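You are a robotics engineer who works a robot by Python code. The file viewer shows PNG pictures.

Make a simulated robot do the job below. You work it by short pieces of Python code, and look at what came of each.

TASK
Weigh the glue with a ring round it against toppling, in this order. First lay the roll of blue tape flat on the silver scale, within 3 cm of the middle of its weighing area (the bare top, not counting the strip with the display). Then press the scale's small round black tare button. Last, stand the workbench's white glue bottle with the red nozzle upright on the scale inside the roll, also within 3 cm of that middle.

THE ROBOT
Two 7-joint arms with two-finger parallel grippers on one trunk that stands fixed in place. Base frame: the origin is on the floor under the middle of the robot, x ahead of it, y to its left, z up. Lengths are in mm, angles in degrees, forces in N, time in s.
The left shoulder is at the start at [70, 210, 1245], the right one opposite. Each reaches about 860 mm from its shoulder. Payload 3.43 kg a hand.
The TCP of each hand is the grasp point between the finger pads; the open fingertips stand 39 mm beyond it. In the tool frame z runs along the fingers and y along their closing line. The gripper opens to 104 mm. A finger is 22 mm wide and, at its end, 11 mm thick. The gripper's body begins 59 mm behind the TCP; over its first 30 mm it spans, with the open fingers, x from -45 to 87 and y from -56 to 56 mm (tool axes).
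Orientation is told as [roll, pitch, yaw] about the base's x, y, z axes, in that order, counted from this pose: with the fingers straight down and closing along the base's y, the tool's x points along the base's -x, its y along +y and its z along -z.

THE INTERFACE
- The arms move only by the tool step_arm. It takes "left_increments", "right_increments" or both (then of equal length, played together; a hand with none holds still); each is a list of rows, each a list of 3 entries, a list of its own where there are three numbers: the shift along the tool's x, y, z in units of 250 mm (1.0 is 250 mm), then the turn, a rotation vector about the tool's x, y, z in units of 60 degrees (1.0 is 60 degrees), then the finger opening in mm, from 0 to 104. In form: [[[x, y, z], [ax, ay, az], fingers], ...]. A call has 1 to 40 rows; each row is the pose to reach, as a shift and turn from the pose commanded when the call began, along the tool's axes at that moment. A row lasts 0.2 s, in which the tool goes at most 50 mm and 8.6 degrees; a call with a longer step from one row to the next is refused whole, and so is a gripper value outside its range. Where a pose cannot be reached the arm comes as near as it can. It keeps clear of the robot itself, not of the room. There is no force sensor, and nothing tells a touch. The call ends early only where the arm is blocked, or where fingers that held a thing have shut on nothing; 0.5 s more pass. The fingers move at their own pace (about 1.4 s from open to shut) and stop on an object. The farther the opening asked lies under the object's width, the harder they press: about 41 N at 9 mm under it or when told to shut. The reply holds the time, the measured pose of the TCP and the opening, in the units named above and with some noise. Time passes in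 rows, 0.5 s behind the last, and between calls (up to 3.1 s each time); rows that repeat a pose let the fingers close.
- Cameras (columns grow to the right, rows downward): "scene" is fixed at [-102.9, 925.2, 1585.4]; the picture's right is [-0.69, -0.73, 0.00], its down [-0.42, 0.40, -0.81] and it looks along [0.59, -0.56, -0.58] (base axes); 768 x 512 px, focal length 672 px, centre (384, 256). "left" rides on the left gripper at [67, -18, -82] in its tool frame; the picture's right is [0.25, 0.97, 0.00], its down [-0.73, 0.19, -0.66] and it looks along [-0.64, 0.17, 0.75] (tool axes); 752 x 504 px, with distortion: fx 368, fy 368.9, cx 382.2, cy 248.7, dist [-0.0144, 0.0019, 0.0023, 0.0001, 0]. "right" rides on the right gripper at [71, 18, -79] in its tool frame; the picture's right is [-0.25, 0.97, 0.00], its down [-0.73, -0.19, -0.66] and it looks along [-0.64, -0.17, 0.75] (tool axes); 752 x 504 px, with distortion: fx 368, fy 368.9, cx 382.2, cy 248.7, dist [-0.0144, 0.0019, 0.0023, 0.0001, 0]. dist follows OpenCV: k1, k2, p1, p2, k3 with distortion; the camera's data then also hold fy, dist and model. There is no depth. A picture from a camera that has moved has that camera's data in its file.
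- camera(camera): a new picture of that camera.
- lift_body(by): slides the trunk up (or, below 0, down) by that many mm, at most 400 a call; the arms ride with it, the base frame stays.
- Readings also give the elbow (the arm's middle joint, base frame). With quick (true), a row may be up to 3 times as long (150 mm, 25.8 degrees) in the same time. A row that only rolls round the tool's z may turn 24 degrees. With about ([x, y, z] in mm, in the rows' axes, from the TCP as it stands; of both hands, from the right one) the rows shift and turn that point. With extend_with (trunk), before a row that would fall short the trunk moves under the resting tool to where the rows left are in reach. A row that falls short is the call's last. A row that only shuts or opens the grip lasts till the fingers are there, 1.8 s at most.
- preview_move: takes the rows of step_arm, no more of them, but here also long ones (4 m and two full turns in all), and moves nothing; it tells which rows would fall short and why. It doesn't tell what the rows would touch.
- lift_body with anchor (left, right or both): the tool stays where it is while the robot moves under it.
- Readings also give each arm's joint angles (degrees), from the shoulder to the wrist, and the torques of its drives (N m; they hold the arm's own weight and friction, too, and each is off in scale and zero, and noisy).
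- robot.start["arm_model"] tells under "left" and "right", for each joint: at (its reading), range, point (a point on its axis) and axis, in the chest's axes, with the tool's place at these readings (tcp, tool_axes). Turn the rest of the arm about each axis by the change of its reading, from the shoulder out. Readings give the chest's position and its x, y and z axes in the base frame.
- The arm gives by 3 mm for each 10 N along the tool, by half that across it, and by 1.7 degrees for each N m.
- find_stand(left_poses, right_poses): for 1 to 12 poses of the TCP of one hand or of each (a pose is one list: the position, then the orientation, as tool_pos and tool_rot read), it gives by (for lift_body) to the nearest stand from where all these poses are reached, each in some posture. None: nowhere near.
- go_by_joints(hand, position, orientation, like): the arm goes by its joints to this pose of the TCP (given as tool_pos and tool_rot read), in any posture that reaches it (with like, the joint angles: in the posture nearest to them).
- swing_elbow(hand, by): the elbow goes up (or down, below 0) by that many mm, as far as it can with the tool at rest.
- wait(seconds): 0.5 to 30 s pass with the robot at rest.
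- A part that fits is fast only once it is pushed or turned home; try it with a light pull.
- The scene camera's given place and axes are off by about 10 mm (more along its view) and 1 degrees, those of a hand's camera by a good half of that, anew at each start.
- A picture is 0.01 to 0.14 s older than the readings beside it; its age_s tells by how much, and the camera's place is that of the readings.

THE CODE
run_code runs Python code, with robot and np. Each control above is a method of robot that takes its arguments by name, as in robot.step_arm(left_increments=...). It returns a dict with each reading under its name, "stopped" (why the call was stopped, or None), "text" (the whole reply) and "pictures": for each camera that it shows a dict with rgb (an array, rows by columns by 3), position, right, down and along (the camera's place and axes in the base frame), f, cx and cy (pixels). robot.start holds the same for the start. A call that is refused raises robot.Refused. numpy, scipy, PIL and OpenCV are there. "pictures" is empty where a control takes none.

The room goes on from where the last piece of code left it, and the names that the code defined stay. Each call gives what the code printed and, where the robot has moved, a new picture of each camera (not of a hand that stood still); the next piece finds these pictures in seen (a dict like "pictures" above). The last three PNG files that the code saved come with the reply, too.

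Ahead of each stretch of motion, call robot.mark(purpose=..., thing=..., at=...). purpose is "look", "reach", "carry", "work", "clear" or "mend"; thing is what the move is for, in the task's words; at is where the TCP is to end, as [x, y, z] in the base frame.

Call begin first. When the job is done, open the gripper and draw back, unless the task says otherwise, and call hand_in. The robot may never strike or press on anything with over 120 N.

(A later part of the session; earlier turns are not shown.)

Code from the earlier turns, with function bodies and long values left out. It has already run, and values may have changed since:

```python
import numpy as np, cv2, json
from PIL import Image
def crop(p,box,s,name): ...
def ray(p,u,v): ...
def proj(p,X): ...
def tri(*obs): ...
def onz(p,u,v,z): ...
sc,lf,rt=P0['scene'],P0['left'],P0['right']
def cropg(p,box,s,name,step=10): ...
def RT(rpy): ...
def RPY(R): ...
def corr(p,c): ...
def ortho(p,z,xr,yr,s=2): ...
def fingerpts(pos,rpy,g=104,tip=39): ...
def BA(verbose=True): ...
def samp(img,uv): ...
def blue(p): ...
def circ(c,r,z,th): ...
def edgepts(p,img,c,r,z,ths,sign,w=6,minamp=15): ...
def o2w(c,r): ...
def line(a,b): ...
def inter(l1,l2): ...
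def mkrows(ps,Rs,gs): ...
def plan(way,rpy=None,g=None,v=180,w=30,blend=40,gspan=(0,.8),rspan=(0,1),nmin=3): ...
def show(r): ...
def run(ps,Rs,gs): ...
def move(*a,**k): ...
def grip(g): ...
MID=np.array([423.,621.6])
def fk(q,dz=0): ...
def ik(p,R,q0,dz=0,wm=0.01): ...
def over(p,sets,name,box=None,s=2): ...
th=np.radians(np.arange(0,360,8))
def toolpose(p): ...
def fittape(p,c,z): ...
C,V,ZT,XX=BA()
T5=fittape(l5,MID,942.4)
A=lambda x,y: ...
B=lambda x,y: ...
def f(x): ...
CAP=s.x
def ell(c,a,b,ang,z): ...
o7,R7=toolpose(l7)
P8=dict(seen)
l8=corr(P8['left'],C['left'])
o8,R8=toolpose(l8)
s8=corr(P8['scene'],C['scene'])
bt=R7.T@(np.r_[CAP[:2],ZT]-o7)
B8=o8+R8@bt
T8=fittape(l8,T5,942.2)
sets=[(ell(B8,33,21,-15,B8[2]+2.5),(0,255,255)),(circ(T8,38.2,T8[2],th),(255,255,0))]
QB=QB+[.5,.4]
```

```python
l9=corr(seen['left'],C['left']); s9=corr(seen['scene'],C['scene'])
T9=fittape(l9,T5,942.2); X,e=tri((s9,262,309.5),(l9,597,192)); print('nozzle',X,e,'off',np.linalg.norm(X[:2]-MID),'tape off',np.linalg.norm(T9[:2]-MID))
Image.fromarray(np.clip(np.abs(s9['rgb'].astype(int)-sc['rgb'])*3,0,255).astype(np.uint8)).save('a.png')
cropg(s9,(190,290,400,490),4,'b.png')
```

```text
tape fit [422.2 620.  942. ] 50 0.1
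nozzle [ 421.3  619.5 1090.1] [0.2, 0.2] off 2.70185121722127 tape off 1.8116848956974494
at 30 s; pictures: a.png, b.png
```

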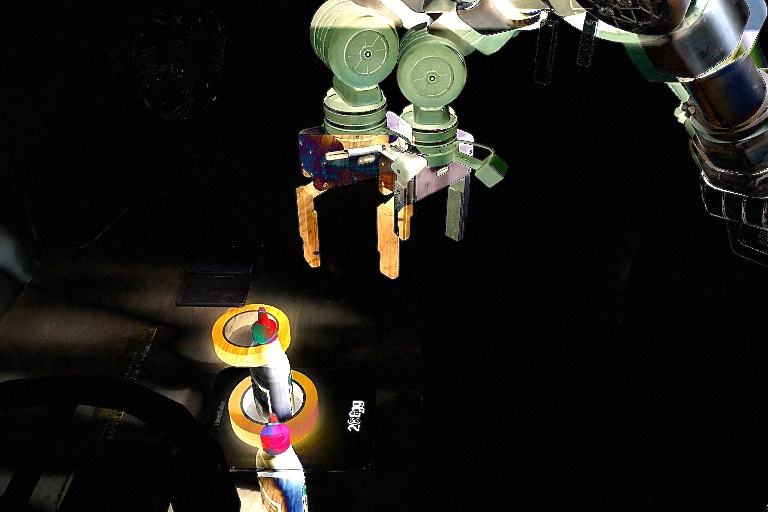

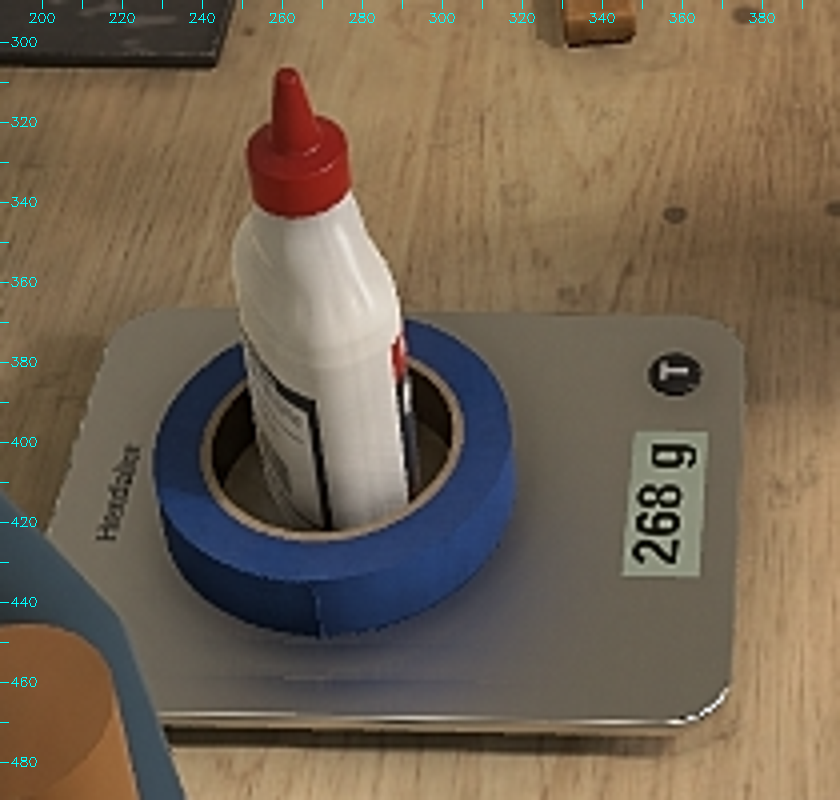

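Request:
hand_in()

```text
Handed in.
```

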